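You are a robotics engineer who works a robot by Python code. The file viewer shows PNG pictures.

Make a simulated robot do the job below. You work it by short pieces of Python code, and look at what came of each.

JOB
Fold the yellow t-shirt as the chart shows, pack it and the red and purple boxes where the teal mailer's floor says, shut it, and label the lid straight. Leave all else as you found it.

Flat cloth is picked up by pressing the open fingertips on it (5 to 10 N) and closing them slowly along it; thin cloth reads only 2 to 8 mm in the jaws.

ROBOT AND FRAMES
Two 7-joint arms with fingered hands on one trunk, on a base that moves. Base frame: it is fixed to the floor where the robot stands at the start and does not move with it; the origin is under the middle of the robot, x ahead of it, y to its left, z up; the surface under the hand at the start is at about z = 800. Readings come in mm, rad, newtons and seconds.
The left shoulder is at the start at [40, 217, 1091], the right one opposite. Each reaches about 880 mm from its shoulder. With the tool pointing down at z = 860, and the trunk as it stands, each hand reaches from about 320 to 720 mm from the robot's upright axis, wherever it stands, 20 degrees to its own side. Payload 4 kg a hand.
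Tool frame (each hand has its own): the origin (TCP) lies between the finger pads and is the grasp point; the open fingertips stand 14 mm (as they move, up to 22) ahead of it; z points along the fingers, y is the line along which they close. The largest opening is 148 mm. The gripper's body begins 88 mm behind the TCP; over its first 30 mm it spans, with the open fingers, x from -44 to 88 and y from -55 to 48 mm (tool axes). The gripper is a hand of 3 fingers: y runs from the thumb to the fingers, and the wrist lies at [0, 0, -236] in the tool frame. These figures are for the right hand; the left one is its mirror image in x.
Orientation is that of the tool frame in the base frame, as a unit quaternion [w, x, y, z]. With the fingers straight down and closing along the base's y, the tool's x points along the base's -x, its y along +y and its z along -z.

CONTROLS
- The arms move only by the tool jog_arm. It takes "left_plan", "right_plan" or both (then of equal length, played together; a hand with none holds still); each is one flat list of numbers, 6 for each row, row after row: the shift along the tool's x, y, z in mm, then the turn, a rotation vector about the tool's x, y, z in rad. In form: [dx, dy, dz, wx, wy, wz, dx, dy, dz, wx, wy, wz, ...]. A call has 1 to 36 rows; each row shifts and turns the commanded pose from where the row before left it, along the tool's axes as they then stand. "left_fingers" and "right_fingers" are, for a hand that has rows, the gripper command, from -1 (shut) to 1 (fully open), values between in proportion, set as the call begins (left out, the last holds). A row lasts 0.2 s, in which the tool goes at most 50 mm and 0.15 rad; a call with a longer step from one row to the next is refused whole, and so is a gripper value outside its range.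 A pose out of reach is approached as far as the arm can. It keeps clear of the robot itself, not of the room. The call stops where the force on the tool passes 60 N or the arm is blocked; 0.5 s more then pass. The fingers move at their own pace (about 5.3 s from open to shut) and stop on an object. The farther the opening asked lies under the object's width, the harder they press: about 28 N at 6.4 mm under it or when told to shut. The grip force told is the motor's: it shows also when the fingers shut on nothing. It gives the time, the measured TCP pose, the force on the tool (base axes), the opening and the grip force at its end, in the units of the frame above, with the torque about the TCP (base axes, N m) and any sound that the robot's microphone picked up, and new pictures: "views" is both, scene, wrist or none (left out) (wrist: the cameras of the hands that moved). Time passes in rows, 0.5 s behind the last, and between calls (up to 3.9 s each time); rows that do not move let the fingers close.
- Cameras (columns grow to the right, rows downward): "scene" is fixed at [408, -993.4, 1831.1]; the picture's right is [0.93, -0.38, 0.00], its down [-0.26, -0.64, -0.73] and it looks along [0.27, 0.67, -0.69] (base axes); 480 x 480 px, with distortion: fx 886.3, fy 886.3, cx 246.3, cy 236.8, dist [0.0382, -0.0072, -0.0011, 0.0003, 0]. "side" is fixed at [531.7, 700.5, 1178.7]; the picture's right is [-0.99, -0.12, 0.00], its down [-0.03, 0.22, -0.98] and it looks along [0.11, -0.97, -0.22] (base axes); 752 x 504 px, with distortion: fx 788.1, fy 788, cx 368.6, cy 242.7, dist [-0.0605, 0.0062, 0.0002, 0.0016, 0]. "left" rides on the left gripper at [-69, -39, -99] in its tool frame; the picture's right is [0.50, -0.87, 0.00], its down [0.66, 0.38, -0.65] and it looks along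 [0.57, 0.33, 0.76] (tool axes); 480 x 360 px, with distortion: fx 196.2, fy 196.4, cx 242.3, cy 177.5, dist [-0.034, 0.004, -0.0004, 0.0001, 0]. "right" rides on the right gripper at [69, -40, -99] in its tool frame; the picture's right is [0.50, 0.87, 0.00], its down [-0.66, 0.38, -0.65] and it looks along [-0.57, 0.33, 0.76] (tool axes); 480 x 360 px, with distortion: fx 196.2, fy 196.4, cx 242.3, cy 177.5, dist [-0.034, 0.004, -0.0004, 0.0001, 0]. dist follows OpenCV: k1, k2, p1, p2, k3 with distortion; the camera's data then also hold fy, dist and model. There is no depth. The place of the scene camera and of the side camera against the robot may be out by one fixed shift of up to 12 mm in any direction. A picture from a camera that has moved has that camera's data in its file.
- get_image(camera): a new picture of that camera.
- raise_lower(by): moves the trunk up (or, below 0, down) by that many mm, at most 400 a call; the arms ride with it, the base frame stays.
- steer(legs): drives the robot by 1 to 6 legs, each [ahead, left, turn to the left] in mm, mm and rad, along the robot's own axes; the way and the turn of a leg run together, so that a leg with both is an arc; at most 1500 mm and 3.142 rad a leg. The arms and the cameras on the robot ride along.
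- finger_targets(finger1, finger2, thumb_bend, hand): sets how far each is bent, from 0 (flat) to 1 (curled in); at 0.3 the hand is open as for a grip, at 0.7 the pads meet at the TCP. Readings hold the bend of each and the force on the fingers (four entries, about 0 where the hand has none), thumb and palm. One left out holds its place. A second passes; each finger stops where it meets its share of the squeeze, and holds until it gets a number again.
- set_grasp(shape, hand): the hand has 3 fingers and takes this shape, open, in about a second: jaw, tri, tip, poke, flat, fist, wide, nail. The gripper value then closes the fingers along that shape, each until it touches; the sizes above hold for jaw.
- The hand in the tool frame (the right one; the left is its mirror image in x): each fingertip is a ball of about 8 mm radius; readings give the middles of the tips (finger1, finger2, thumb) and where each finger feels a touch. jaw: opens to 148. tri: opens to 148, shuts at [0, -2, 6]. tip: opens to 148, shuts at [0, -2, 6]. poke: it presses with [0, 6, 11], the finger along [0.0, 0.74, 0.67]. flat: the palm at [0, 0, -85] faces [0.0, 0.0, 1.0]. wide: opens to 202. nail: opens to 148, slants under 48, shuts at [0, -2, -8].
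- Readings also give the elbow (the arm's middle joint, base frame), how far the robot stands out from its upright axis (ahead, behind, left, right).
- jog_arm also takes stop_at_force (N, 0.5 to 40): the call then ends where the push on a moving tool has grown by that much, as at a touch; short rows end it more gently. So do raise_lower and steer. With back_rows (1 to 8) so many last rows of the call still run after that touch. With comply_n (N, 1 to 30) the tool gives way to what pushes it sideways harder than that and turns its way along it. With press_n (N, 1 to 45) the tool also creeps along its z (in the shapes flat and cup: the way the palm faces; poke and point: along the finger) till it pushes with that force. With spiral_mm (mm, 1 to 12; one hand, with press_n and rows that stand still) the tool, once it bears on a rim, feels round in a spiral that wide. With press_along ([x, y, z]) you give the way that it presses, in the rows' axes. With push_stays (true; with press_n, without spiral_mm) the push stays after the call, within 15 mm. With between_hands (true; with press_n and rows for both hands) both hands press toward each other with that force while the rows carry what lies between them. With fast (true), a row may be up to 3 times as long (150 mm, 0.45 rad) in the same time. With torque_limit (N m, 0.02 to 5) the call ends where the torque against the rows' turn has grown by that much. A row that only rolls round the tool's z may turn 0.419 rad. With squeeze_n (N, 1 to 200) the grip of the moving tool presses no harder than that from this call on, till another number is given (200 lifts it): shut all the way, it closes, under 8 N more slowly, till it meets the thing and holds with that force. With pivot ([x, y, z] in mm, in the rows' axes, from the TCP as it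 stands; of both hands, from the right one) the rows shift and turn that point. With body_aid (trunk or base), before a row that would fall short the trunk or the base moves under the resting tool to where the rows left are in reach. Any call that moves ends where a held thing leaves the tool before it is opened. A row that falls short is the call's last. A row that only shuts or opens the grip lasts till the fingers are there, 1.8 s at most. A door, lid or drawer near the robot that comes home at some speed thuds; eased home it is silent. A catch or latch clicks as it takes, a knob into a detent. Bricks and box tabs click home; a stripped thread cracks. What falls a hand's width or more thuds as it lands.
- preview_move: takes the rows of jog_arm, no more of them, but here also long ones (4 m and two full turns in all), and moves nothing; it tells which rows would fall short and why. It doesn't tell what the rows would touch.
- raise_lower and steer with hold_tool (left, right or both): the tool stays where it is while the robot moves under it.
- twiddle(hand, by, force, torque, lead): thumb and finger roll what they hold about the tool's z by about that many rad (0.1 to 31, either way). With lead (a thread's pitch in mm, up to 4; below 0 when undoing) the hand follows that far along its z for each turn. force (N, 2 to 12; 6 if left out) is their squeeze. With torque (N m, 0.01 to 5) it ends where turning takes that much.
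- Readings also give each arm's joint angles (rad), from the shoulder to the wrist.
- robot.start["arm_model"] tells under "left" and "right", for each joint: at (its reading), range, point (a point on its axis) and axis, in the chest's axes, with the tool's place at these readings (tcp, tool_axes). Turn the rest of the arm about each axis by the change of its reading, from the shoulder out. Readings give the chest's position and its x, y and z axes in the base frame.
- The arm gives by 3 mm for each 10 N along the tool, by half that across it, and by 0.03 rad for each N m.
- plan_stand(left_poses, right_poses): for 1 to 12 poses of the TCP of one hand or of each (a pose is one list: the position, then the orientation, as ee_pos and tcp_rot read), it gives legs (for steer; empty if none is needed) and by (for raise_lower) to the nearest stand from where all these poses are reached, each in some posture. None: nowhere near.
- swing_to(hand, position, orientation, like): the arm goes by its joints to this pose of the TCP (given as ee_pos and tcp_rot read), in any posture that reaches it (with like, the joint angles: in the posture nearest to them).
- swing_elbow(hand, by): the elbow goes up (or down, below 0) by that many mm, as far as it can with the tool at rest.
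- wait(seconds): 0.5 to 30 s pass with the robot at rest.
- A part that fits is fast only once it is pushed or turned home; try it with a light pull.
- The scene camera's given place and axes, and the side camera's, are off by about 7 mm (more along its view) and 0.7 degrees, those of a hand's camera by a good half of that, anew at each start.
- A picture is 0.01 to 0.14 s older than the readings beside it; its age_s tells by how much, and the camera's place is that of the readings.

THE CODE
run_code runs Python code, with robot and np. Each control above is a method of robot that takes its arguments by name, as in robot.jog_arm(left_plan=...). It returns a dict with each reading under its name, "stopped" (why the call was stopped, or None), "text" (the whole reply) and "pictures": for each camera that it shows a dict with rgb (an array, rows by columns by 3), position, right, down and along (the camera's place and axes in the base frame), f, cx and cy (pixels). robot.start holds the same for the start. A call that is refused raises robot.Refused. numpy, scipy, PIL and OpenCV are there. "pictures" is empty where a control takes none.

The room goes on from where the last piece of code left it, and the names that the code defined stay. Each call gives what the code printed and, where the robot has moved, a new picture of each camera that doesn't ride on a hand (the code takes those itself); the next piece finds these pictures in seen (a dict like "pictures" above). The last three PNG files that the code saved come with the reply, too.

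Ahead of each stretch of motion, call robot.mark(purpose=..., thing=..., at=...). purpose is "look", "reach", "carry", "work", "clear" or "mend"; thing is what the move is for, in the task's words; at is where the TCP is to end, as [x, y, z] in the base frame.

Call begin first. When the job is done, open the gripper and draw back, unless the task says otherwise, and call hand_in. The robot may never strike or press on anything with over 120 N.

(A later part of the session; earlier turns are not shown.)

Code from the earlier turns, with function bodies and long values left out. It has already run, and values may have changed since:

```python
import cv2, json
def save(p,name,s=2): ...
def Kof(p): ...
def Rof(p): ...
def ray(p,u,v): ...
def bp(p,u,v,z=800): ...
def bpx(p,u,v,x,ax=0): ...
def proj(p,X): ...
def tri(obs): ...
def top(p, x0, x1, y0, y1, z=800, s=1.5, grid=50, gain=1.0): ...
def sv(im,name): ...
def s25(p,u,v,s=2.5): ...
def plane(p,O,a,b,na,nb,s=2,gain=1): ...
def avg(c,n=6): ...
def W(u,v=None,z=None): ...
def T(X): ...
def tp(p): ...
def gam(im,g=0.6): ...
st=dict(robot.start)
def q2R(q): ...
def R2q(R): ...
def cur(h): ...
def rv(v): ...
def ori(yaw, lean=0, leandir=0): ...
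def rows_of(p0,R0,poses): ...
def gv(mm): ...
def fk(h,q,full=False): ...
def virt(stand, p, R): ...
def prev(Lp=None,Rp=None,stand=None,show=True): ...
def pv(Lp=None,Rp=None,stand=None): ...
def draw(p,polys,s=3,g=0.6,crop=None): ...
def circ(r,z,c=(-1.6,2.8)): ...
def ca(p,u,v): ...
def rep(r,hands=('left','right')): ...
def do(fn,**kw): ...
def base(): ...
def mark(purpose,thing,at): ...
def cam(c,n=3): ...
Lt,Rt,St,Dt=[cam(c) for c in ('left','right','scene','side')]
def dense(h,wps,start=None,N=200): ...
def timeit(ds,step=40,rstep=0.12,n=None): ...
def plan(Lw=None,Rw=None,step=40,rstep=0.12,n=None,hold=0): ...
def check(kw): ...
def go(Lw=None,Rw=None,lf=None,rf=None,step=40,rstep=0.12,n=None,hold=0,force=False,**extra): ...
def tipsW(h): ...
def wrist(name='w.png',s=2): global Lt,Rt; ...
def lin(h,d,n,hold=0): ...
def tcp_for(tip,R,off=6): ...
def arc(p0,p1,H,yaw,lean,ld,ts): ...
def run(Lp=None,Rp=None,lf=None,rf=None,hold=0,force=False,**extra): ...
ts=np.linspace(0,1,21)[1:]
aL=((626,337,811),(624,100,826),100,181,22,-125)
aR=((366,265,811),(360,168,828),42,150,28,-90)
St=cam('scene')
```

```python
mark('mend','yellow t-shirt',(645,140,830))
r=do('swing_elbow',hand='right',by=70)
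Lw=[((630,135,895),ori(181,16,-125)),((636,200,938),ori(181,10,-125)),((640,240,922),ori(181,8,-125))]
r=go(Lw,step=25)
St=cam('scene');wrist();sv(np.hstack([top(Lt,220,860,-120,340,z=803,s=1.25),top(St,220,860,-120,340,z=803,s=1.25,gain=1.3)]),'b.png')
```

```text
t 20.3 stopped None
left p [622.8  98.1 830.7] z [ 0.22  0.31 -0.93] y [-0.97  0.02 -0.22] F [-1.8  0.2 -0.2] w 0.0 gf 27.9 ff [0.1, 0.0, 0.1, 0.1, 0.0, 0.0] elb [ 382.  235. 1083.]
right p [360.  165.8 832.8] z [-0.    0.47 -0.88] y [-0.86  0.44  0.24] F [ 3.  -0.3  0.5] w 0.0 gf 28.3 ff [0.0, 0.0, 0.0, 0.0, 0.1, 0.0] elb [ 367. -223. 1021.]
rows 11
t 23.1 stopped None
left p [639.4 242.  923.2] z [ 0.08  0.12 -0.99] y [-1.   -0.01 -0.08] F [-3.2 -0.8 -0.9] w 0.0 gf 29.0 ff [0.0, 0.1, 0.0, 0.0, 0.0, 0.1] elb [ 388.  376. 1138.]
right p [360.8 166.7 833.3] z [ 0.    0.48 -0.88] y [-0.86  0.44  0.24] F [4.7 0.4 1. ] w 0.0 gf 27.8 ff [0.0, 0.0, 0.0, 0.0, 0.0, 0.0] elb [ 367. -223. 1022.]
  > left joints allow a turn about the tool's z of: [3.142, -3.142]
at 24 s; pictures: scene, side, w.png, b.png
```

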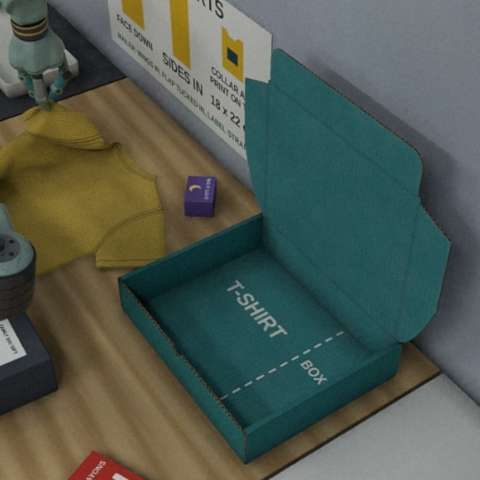

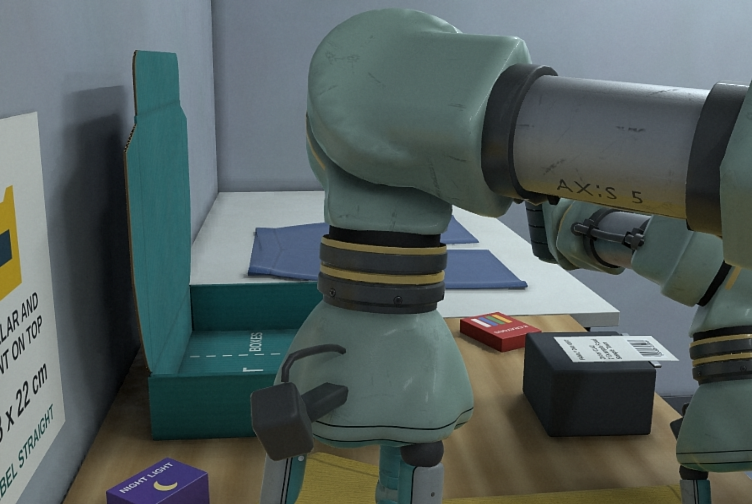

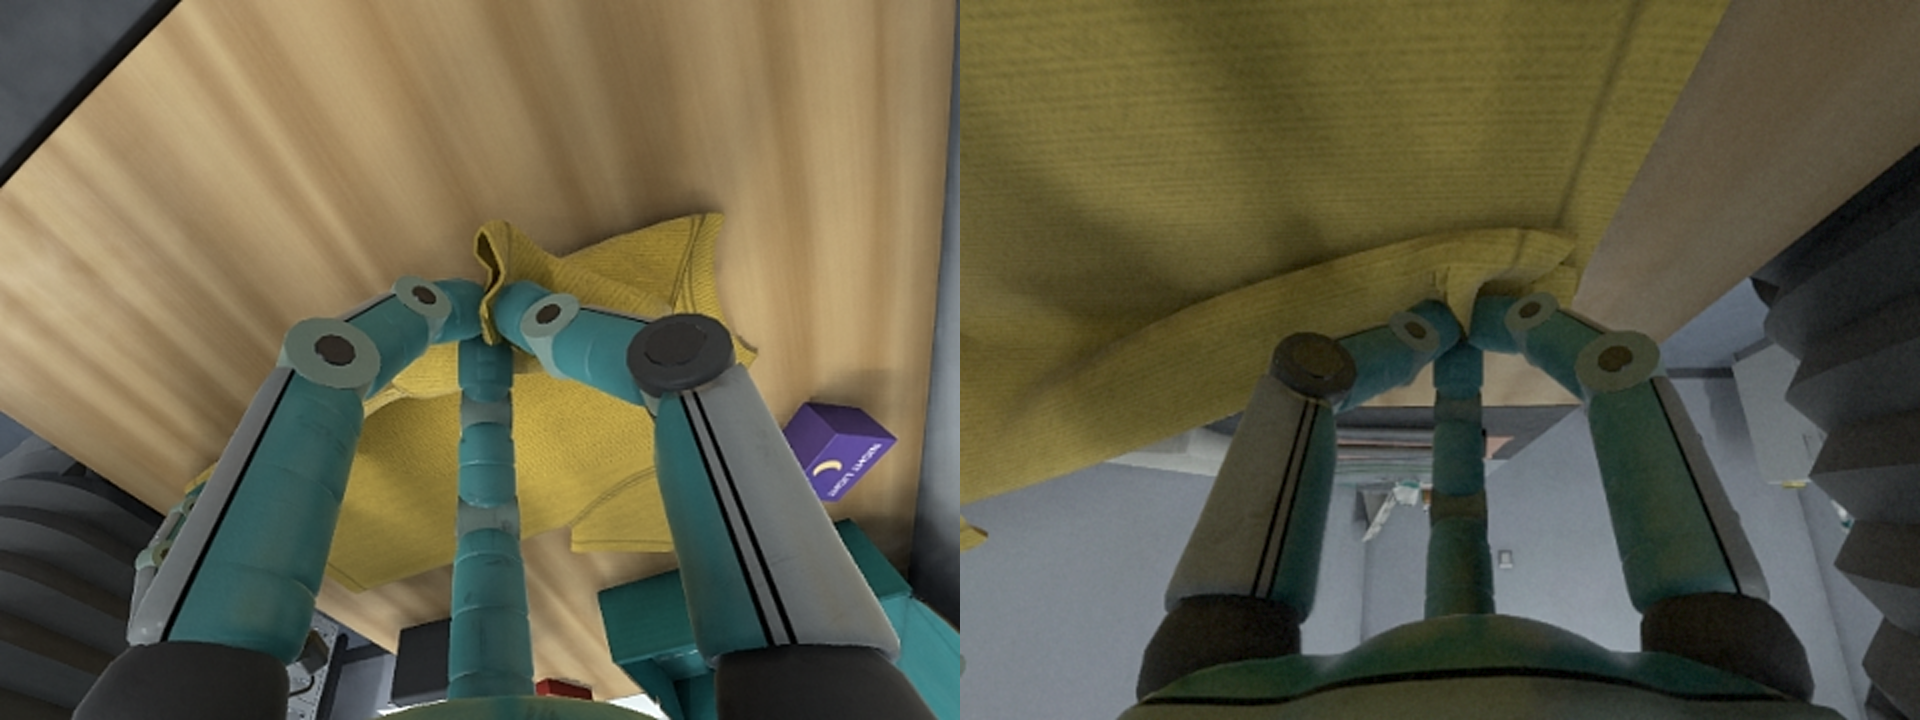

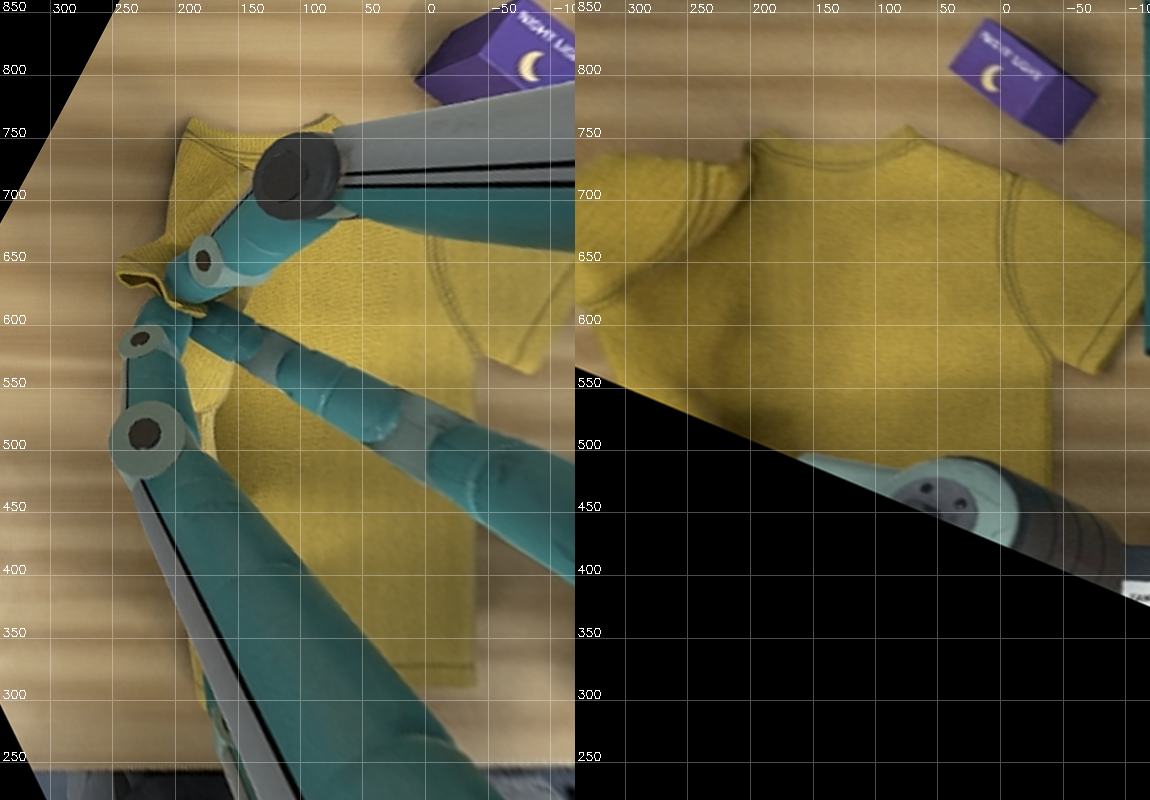

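```python
r=go([((618,280,890),ori(181,4,-125))],step=20)
St=cam('scene');wrist();sv(np.hstack([top(Lt,220,860,-120,340,z=803,s=1.25),top(St,220,860,-120,340,z=803,s=1.25,gain=1.3)]),'b.png')
```

```text
rows 5
t 26.0 stopped None
left p [618.2 278.8 889.2] z [ 0.04  0.05 -1.  ] y [-1.   -0.02 -0.04] F [-0.9  0.1 -0.2] w 0.0 gf 28.4 ff [0.1, 0.1, 0.0, 0.1, 0.0, 0.0] elb [ 378.  430. 1114.]
right p [360.  166.8 832.7] z [-0.    0.47 -0.88] y [-0.86  0.44  0.24] F [ 2.6 -0.1  0.5] w 0.0 gf 28.3 ff [0.0, 0.1, 0.0, 0.0, 0.1, 0.1] elb [ 366. -224. 1021.]
  > left joints allow a turn about the tool's z of: [3.142, -3.142]
at 26 s; pictures: scene, side, w.png, b.png
```

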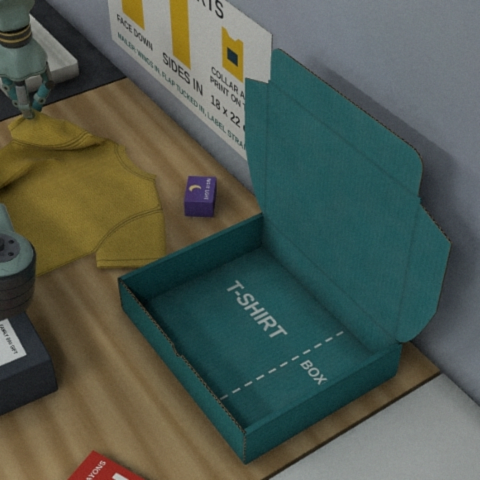

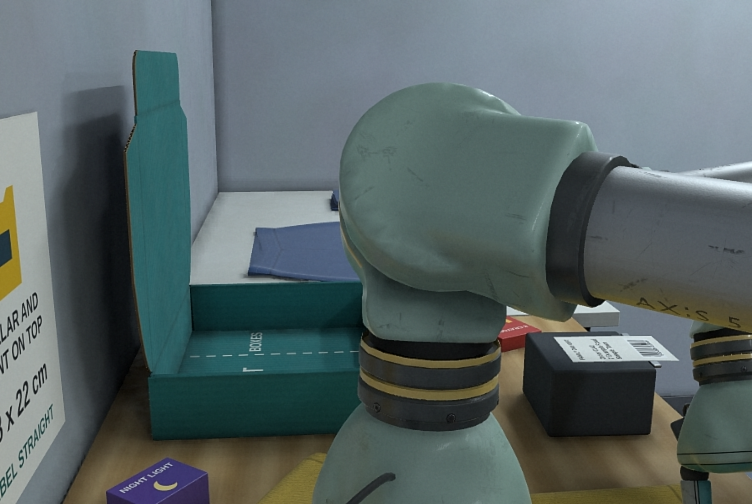

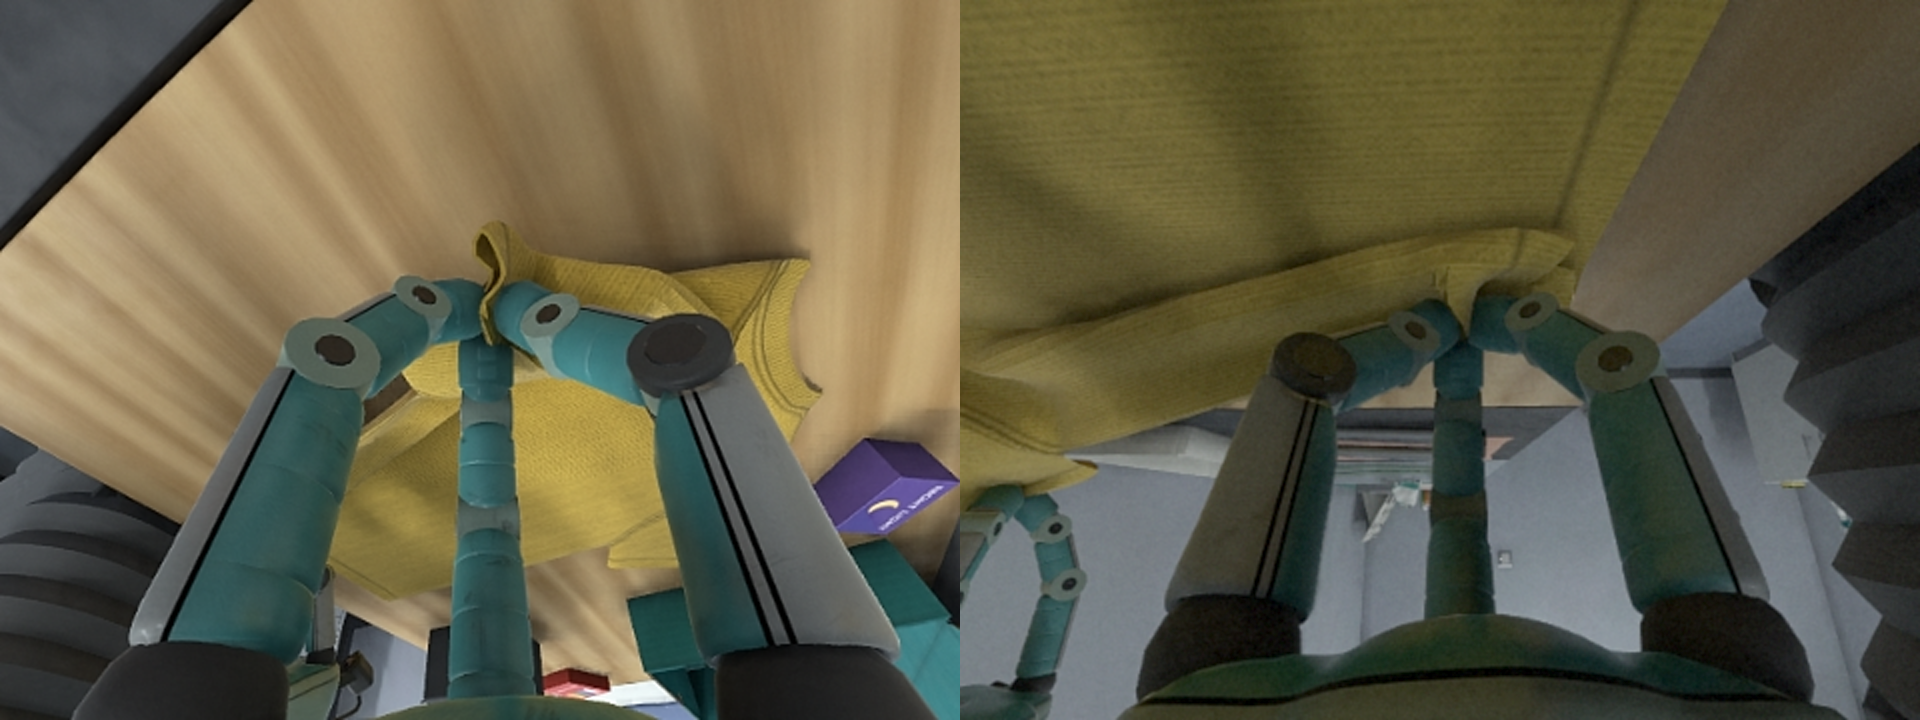

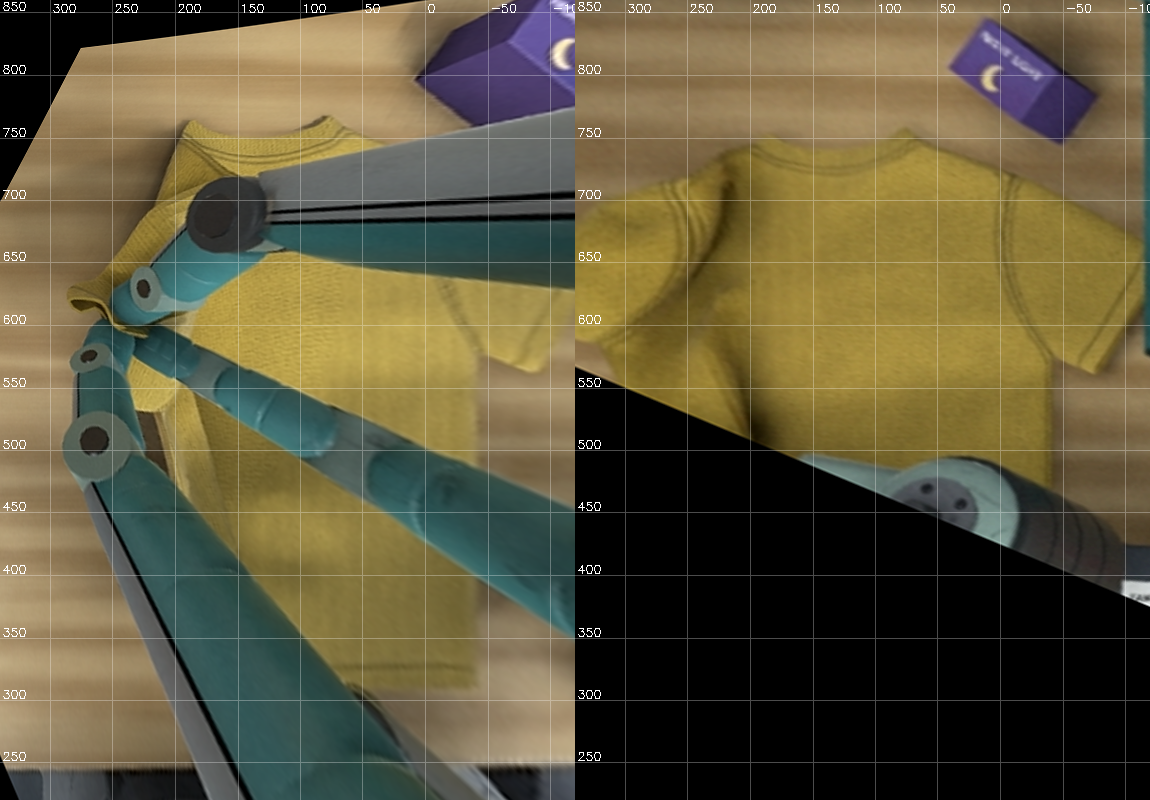

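```python
Lw=[((626,250,928),ori(181,8,-125)),((632,200,936),ori(181,12,-125)),((636,155,895),ori(181,18,-125)),((638,138,834),ori(181,22,-125))]
Rw=[((362,190,858),ori(150,26,-90)),((363,192,868),ori(150,26,-90)),((364,178,855),ori(150,28,-90)),((365,168,832),ori(150,28,-90))]
r=go(Lw,Rw,step=22)
St=cam('scene');wrist();sv(np.hstack([top(Lt,220,860,-120,340,z=808,s=1.25),top(St,220,860,-120,340,z=808,s=1.25,gain=1.3)]),'b.png')
```

```text
rows 13
t 29.9 stopped None
left p [638.8 136.7 834. ] z [ 0.22  0.3  -0.93] y [-0.97  0.02 -0.22] F [-1.5  0.4  0.3] w 0.0 gf 27.9 ff [0.0, 0.0, 0.0, 0.1, 0.1, 0.0] elb [ 389.  265. 1087.]
right p [365.  167.2 831.8] z [ 0.    0.47 -0.88] y [-0.86  0.44  0.23] F [ 2.7 -0.8  0.6] w 0.0 gf 28.0 ff [0.0, 0.0, 0.0, 0.0, 0.0, 0.1] elb [ 368. -221. 1021.]
  > left joints allow a turn about the tool's z of: [3.316, -2.793]
  > right joints allow a turn about the tool's z of: [1.745, -6.283]
at 30 s; pictures: scene, side, w.png, b.png
```

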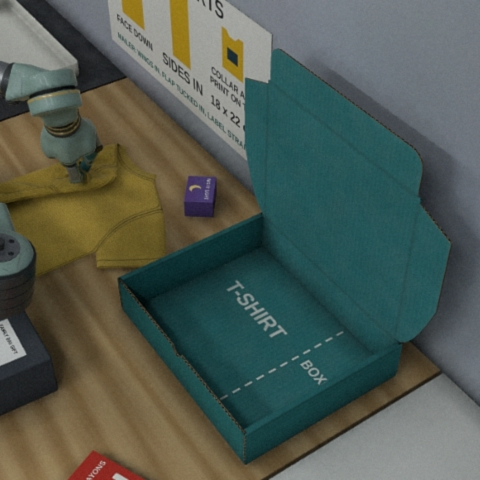

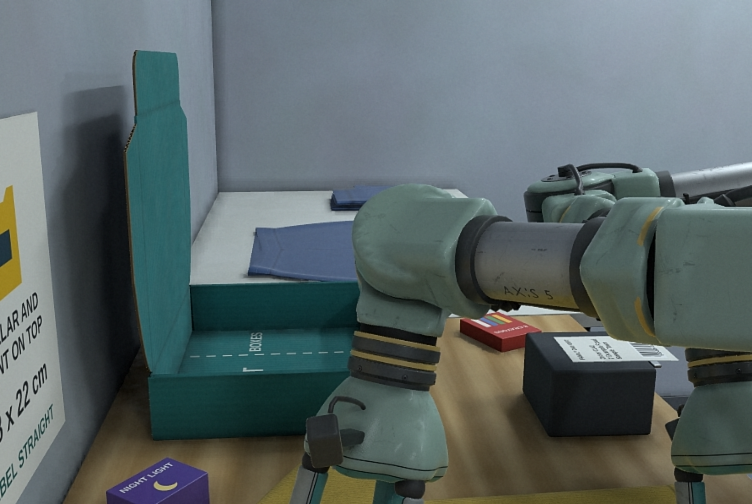

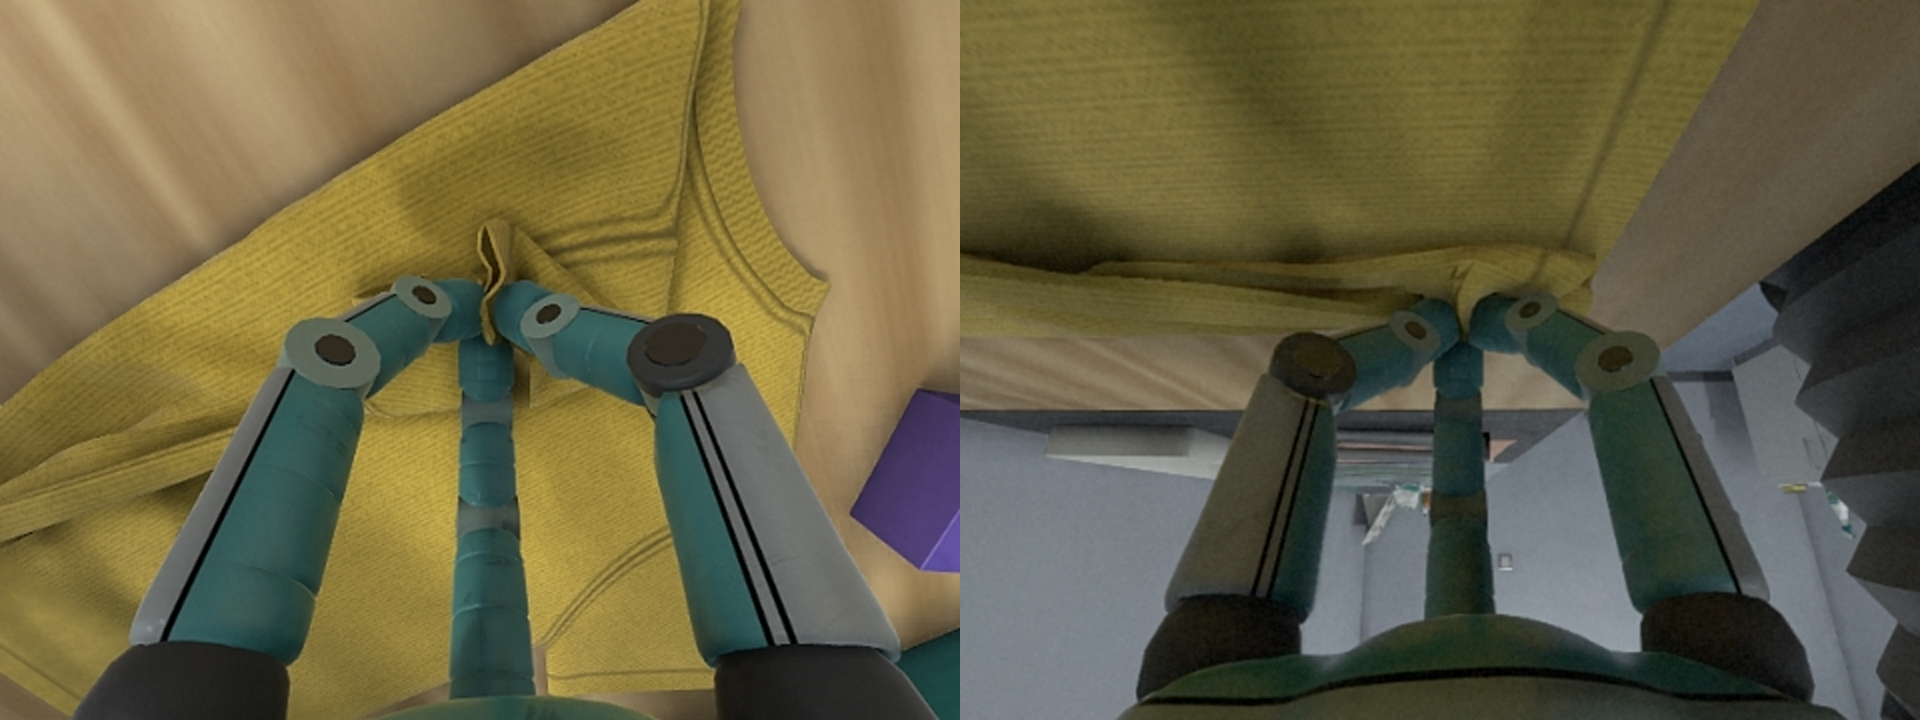

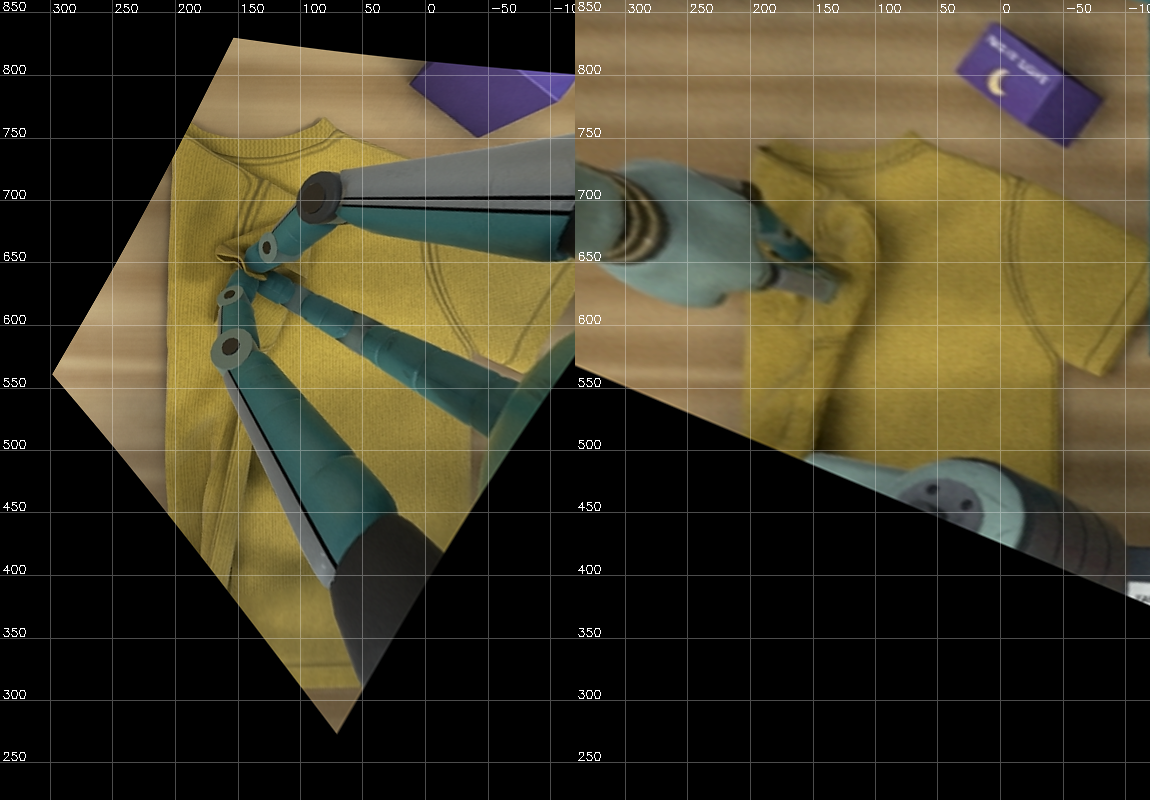

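```python
mark('clear','yellow t-shirt',(625,95,930))
r=run([((638,138-2.5*i,834+0.5*i),ori(181,22,-125)) for i in range(1,8)],[((363,167-2.5*i,832+0.5*i),ori(150,28,-90)) for i in range(1,8)],lf=40,rf=40)
r=go([((634,110,880),ori(175,18,-140)),((600,120,950),ori(160,8,-160))],[((368,125,875),ori(150,20,-90)),((375,60,950),ori(130,0,-90))],step=35)
St=cam('scene');wrist();sv(np.hstack([top(Lt,220,860,-120,340,z=806,s=1.25),top(Rt,220,860,-120,340,z=806,s=1.25,gain=1.4),top(St,220,860,-120,340,z=806,s=1.25,gain=1.3)]),'b.png')
```

```text
t 31.6 stopped None
left p [638.3 120.9 837. ] z [ 0.21  0.31 -0.93] y [-0.98  0.02 -0.21] F [-0.9  0.3 -0.3] w 40.6 gf 0.2 ff [0.1, 0.0, 0.0, 0.0, 0.0, 0.0] elb [ 384.  243. 1088.]
right p [363.1 149.3 835.3] z [-0.    0.47 -0.88] y [-0.87  0.44  0.24] F [ 1.5 -0.3  0.3] w 40.0 gf 0.0 ff [0.1, 0.0, 0.0, 0.1, 0.1, 0.0] elb [ 362. -240. 1028.]
  > left joints allow a turn about the tool's z of: [3.316, -2.793]
  > right joints allow a turn about the tool's z of: [1.745, -6.283]
rows 8
t 33.8 stopped None
left p [599.  120.8 950.2] z [ 0.13  0.04 -0.99] y [-0.93  0.35 -0.11] F [-0.5  0.1 -0.5] w 40.6 gf 0.0 ff [0.1, 0.0, 0.0, 0.0, 0.1, 0.0] elb [ 388.  328. 1156.]
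right p [374.7  60.2 950.4] z [-0.  0. -1.] y [-0.64  0.77  0.  ] F [-0.2  0.2 -0.3] w 40.5 gf 0.1 ff [0.1, 0.0, 0.1, 0.0, 0.1, 0.1] elb [ 365. -219. 1179.]
  > left joints allow a turn about the tool's z of: [2.967, -3.316]
  > right joints allow a turn about the tool's z of: [1.571, -4.887]
at 34 s; pictures: scene, side, w.png, b.png
```

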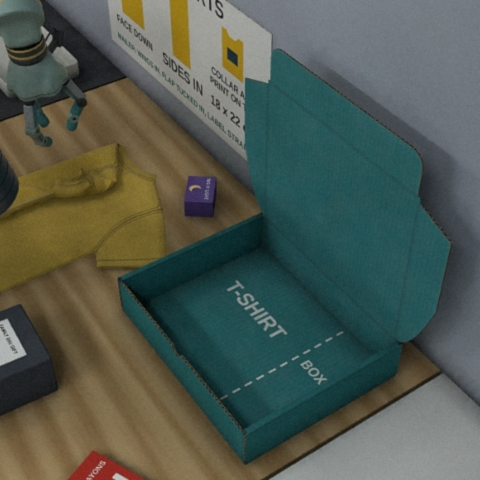

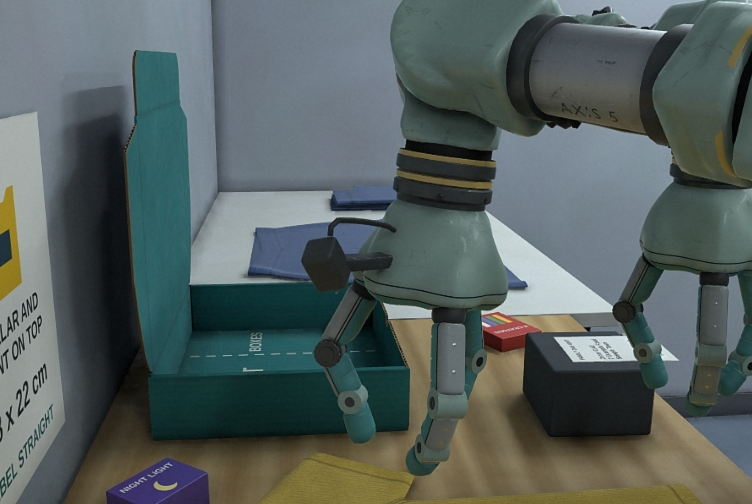

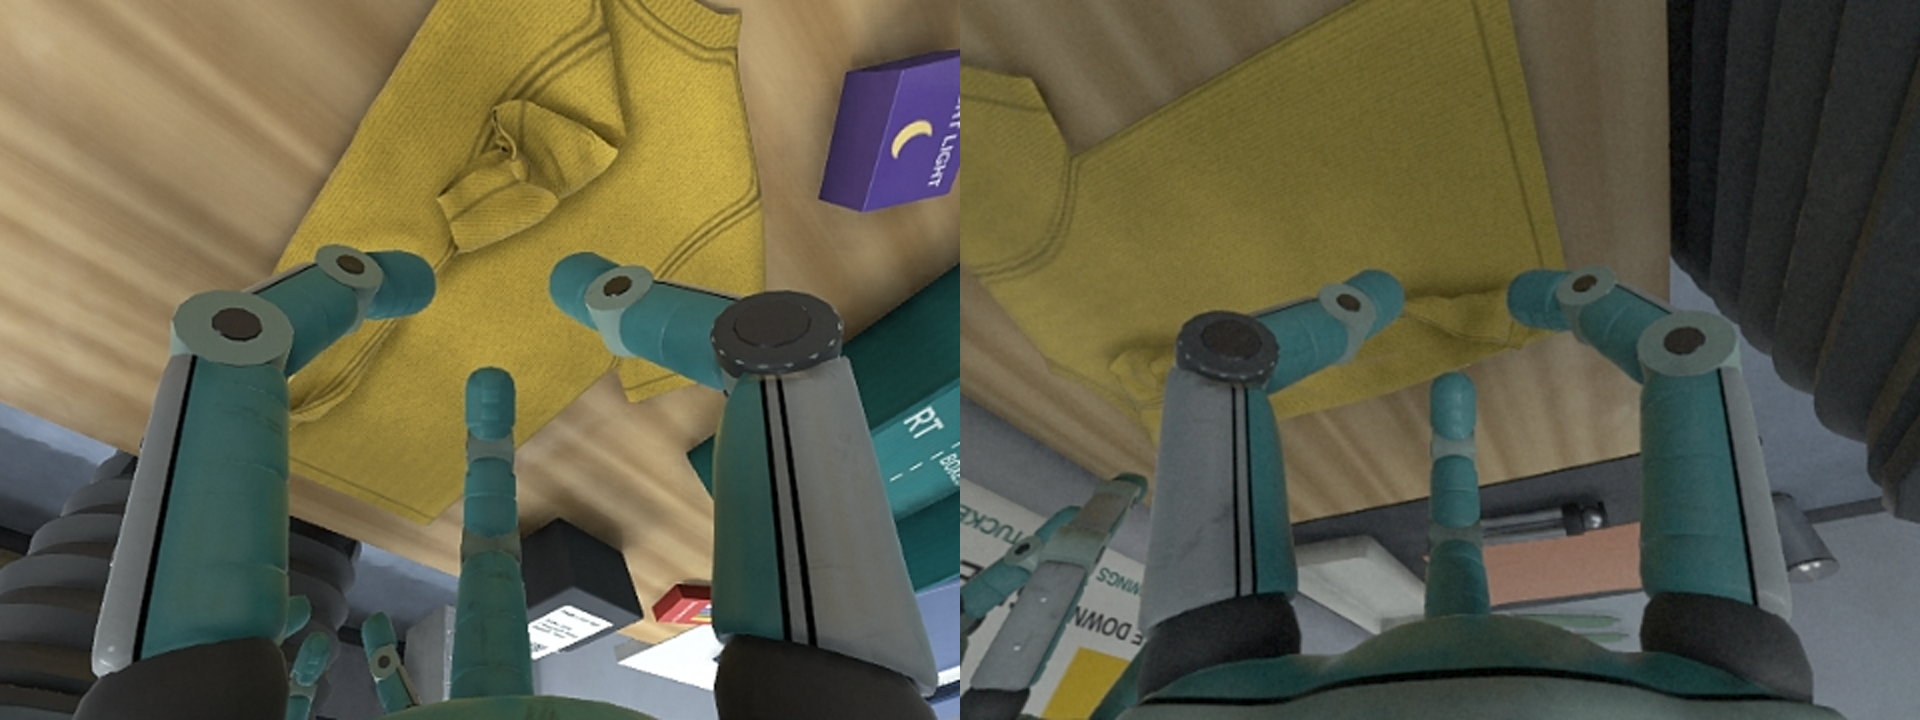

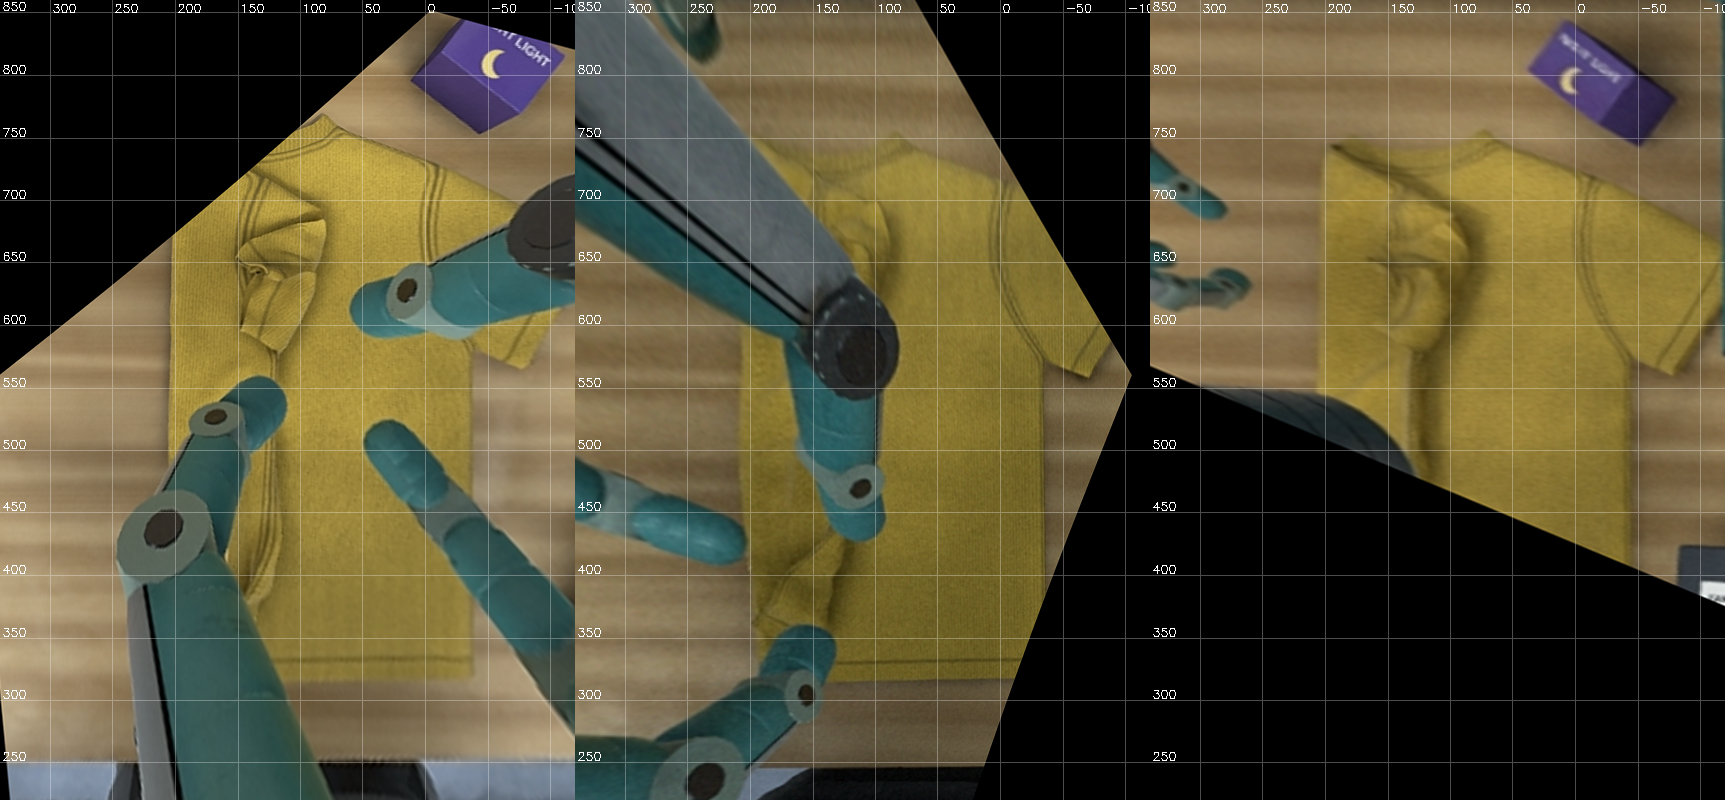

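```python
def crop(p,x0,y0,x1,y1,s=6,g=0.8): return gam(cv2.resize(p['rgb'][y0:y1,x0:x1],None,fx=s,fy=s,interpolation=cv2.INTER_CUBIC),g)
def enh(im):
    lab=cv2.cvtColor(im,cv2.COLOR_RGB2LAB);lab[...,0]=cv2.createCLAHE(3.0,(3,3)).apply(lab[...,0]);return cv2.cvtColor(lab,cv2.COLOR_LAB2RGB)
Lt,Rt,St=cam('left',10),cam('right',10),cam('scene',10)
sv(enh(crop(Lt,130,0,380,230,4)),'a.png');sv(enh(crop(Rt,50,120,330,230,5)),'b.png');sv(enh(crop(St,0,130,170,290,6)),'c.png')
```

```text
at 34 s; pictures: a.png, b.png, c.png
```

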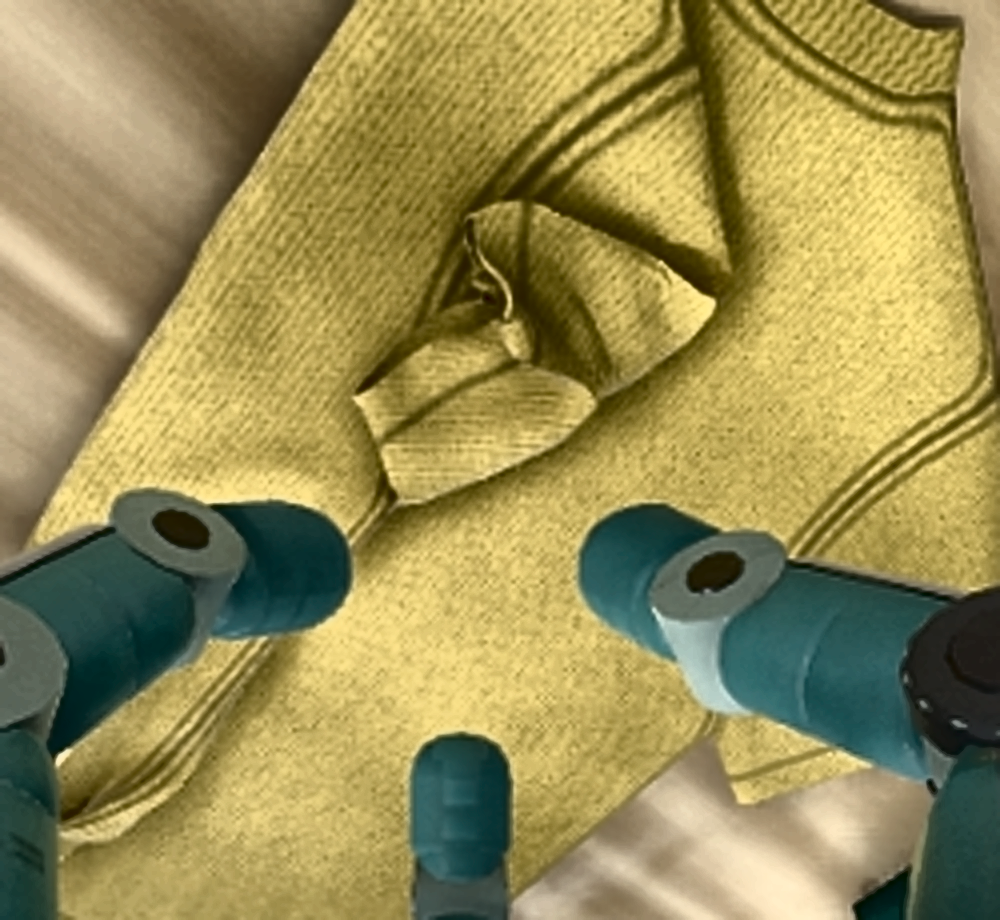

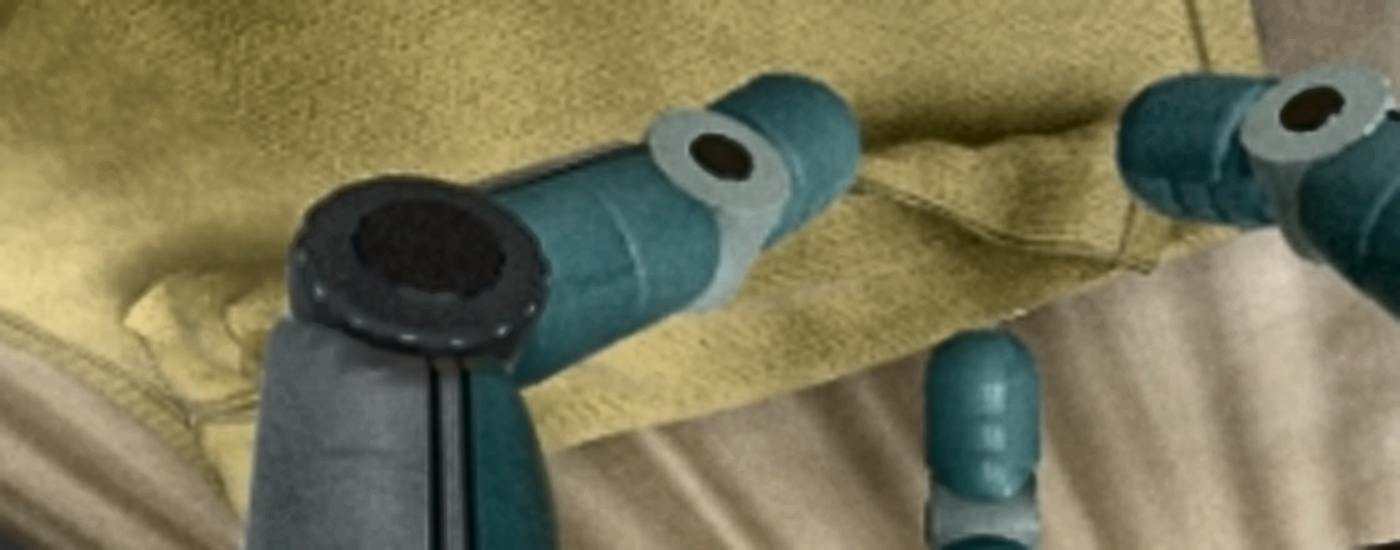

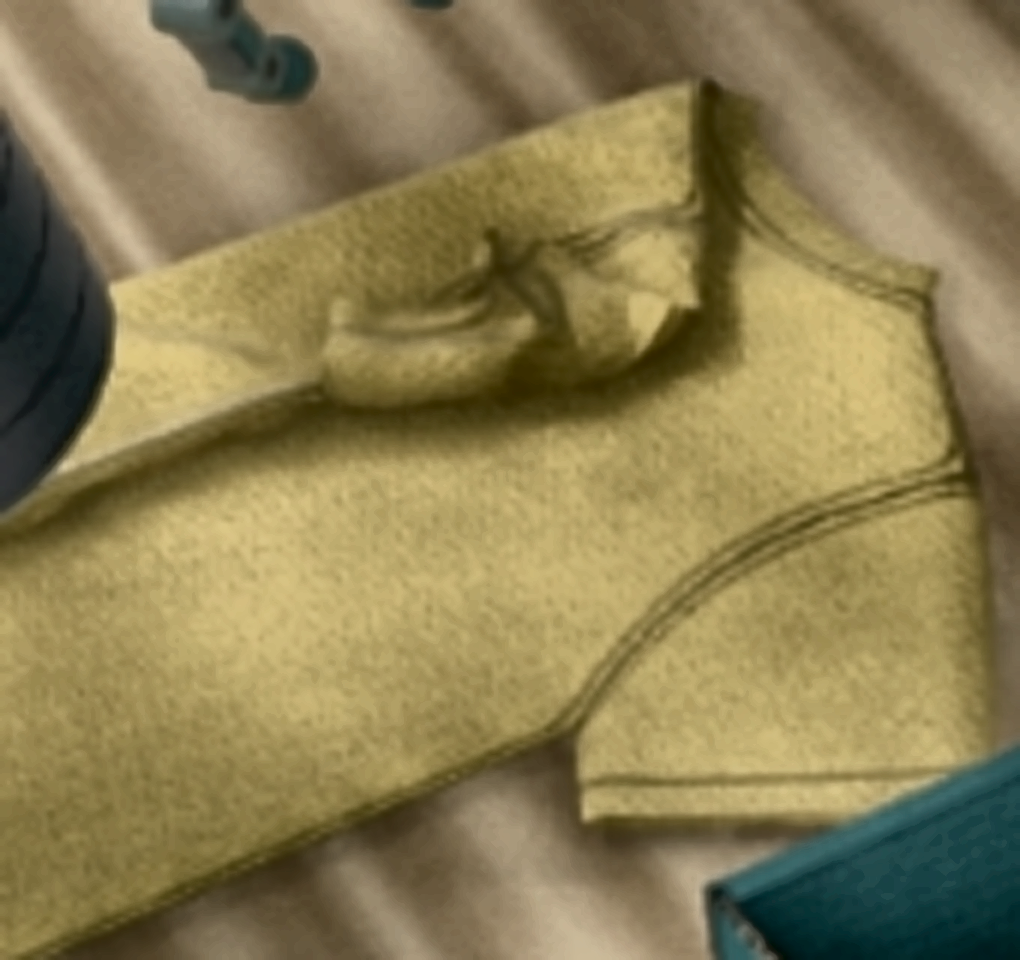

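```python
def c2(p,x0,y0,s,u,v): return (p,x0+(u+.5)/s-.5,y0+(v+.5)/s-.5)
for k,o in {'upper corner':[c2(Lt,130,0,4,470,218),c2(St,0,130,6,490,232)],
 'lower corner':[c2(Lt,130,0,4,358,395),c2(St,0,130,6,340,298)],
 'bulge top':[c2(Lt,130,0,4,715,302),c2(St,0,130,6,675,305),c2(Rt,50,120,5,128,320)],
 'bulge mid':[c2(Lt,130,0,4,597,402),c2(St,0,130,6,535,322),c2(Rt,50,120,5,228,318)],
 'neck R':[c2(Lt,130,0,4,962,18),c2(St,0,130,6,937,270)],
 'armpit R':[c2(Lt,130,0,4,712,735),c2(St,0,130,6,575,738),(Rt,(1075-960)/2,160/2)],
 'sleeve corner R':[c2(Lt,130,0,4,738,803),c2(St,0,130,6,583,822),(Rt,(1033-960)/2,78/2)],
 'hem lip mid':[c2(Lt,130,0,4,62,835),c2(Rt,50,120,5,1000,245)],
 }.items():
    X,e=tri(o);print(k,X.round(1),np.round(e,1))
for z in (810,820,830): print([bp(*c2(Rt,50,120,5,u,v),z).round()[:2] for u,v in [(1150,268),(1000,245),(860,188),(940,140),(1110,125)]])
```

```text
upper corner [651.2 152.4 816.3] [3. 3.]
lower corner [598.2 148.6 816.8] [1.2 1.2]
bulge top [679.3  89.4 819.2] [4.5 2.  3.5]
bulge mid [639.   97.8 825. ] [4.7 2.2 3. ]
neck R [766.4  82.  800.5] [5.6 5.6]
armpit R [578.4 -38.2 800. ] [5.3 3.3 5.4]
sleeve corner R [562.5 -74.4 802.8] [4.6 1.2 4. ]
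hem lip mid [399.4 147.3 830.8] [4.8 4.8]
[array([360., 193.]), array([402., 168.]), array([434., 134.]), array([406., 126.]), array([359., 138.])]
[array([360., 185.]), array([400., 161.]), array([431., 127.]), array([404., 120.]), array([359., 132.])]
[array([359., 176.]), array([398., 153.]), array([427., 121.]), array([401., 114.]), array([358., 125.])]
at 34 s; pictures: none, as the robot has not moved
```

```python
mark('mend','yellow t-shirt',(610,91,822))
Q=ori(132,3,72)
r=go([((622,142,880),Q),((627.5,147,832),Q)],lf=30,step=35)
r=do('jog_arm',left_plan=[0.]*6*5,press_n=3.5)
print(tipsW('left').round(1));wrist()
```

```text
rows 8
t 36.1 stopped None
left p [628.3 147.5 831.9] z [-0.02 -0.05 -1.  ] y [-0.67  0.74 -0.02] F [0.  0.2 0.1] w 29.9 gf 0.0 ff [0.0, 0.1, 0.0, 0.1, 0.0, 0.0] elb [ 394.  313. 1084.]
right p [374.2  60.4 950.6] z [-0.  0. -1.] y [-0.64  0.77  0.  ] F [ 0.1  0.2 -0.2] w 40.5 gf 0.1 ff [0.1, 0.0, 0.1, 0.1, 0.0, 0.0] elb [ 365. -219. 1179.]
  > left joints allow a turn about the tool's z of: [2.269, -3.84]
t 37.8 stopped None
left p [628.6 147.  825.2] z [-0.02 -0.05 -1.  ] y [-0.67  0.74 -0.02] F [-0.2  0.5  0.5] w 29.9 gf 0.1 ff [0.1, 0.0, 0.0, 0.0, 0.1, 0.0] elb [ 393.  311. 1080.]
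right p [374.3  60.4 950.6] z [-0.  0. -1.] y [-0.64  0.77  0.  ] F [-0.1 -0.1 -0.3] w 40.5 gf 0.1 ff [0.1, 0.0, 0.0, 0.0, 0.0, 0.1] elb [ 365. -219. 1179.]
  > left_mean force: [-0.15, 0.3, 0.24]
  > right_mean force: [-0.18, 0.14, -0.45]
  > left joints allow a turn about the tool's z of: [2.269, -3.84]
[[635.4 169.5 818.1]
 [605.6 141.7 819.8]
 [643.9 129.7 819.9]]
at 38 s; pictures: scene, side, w.png
```

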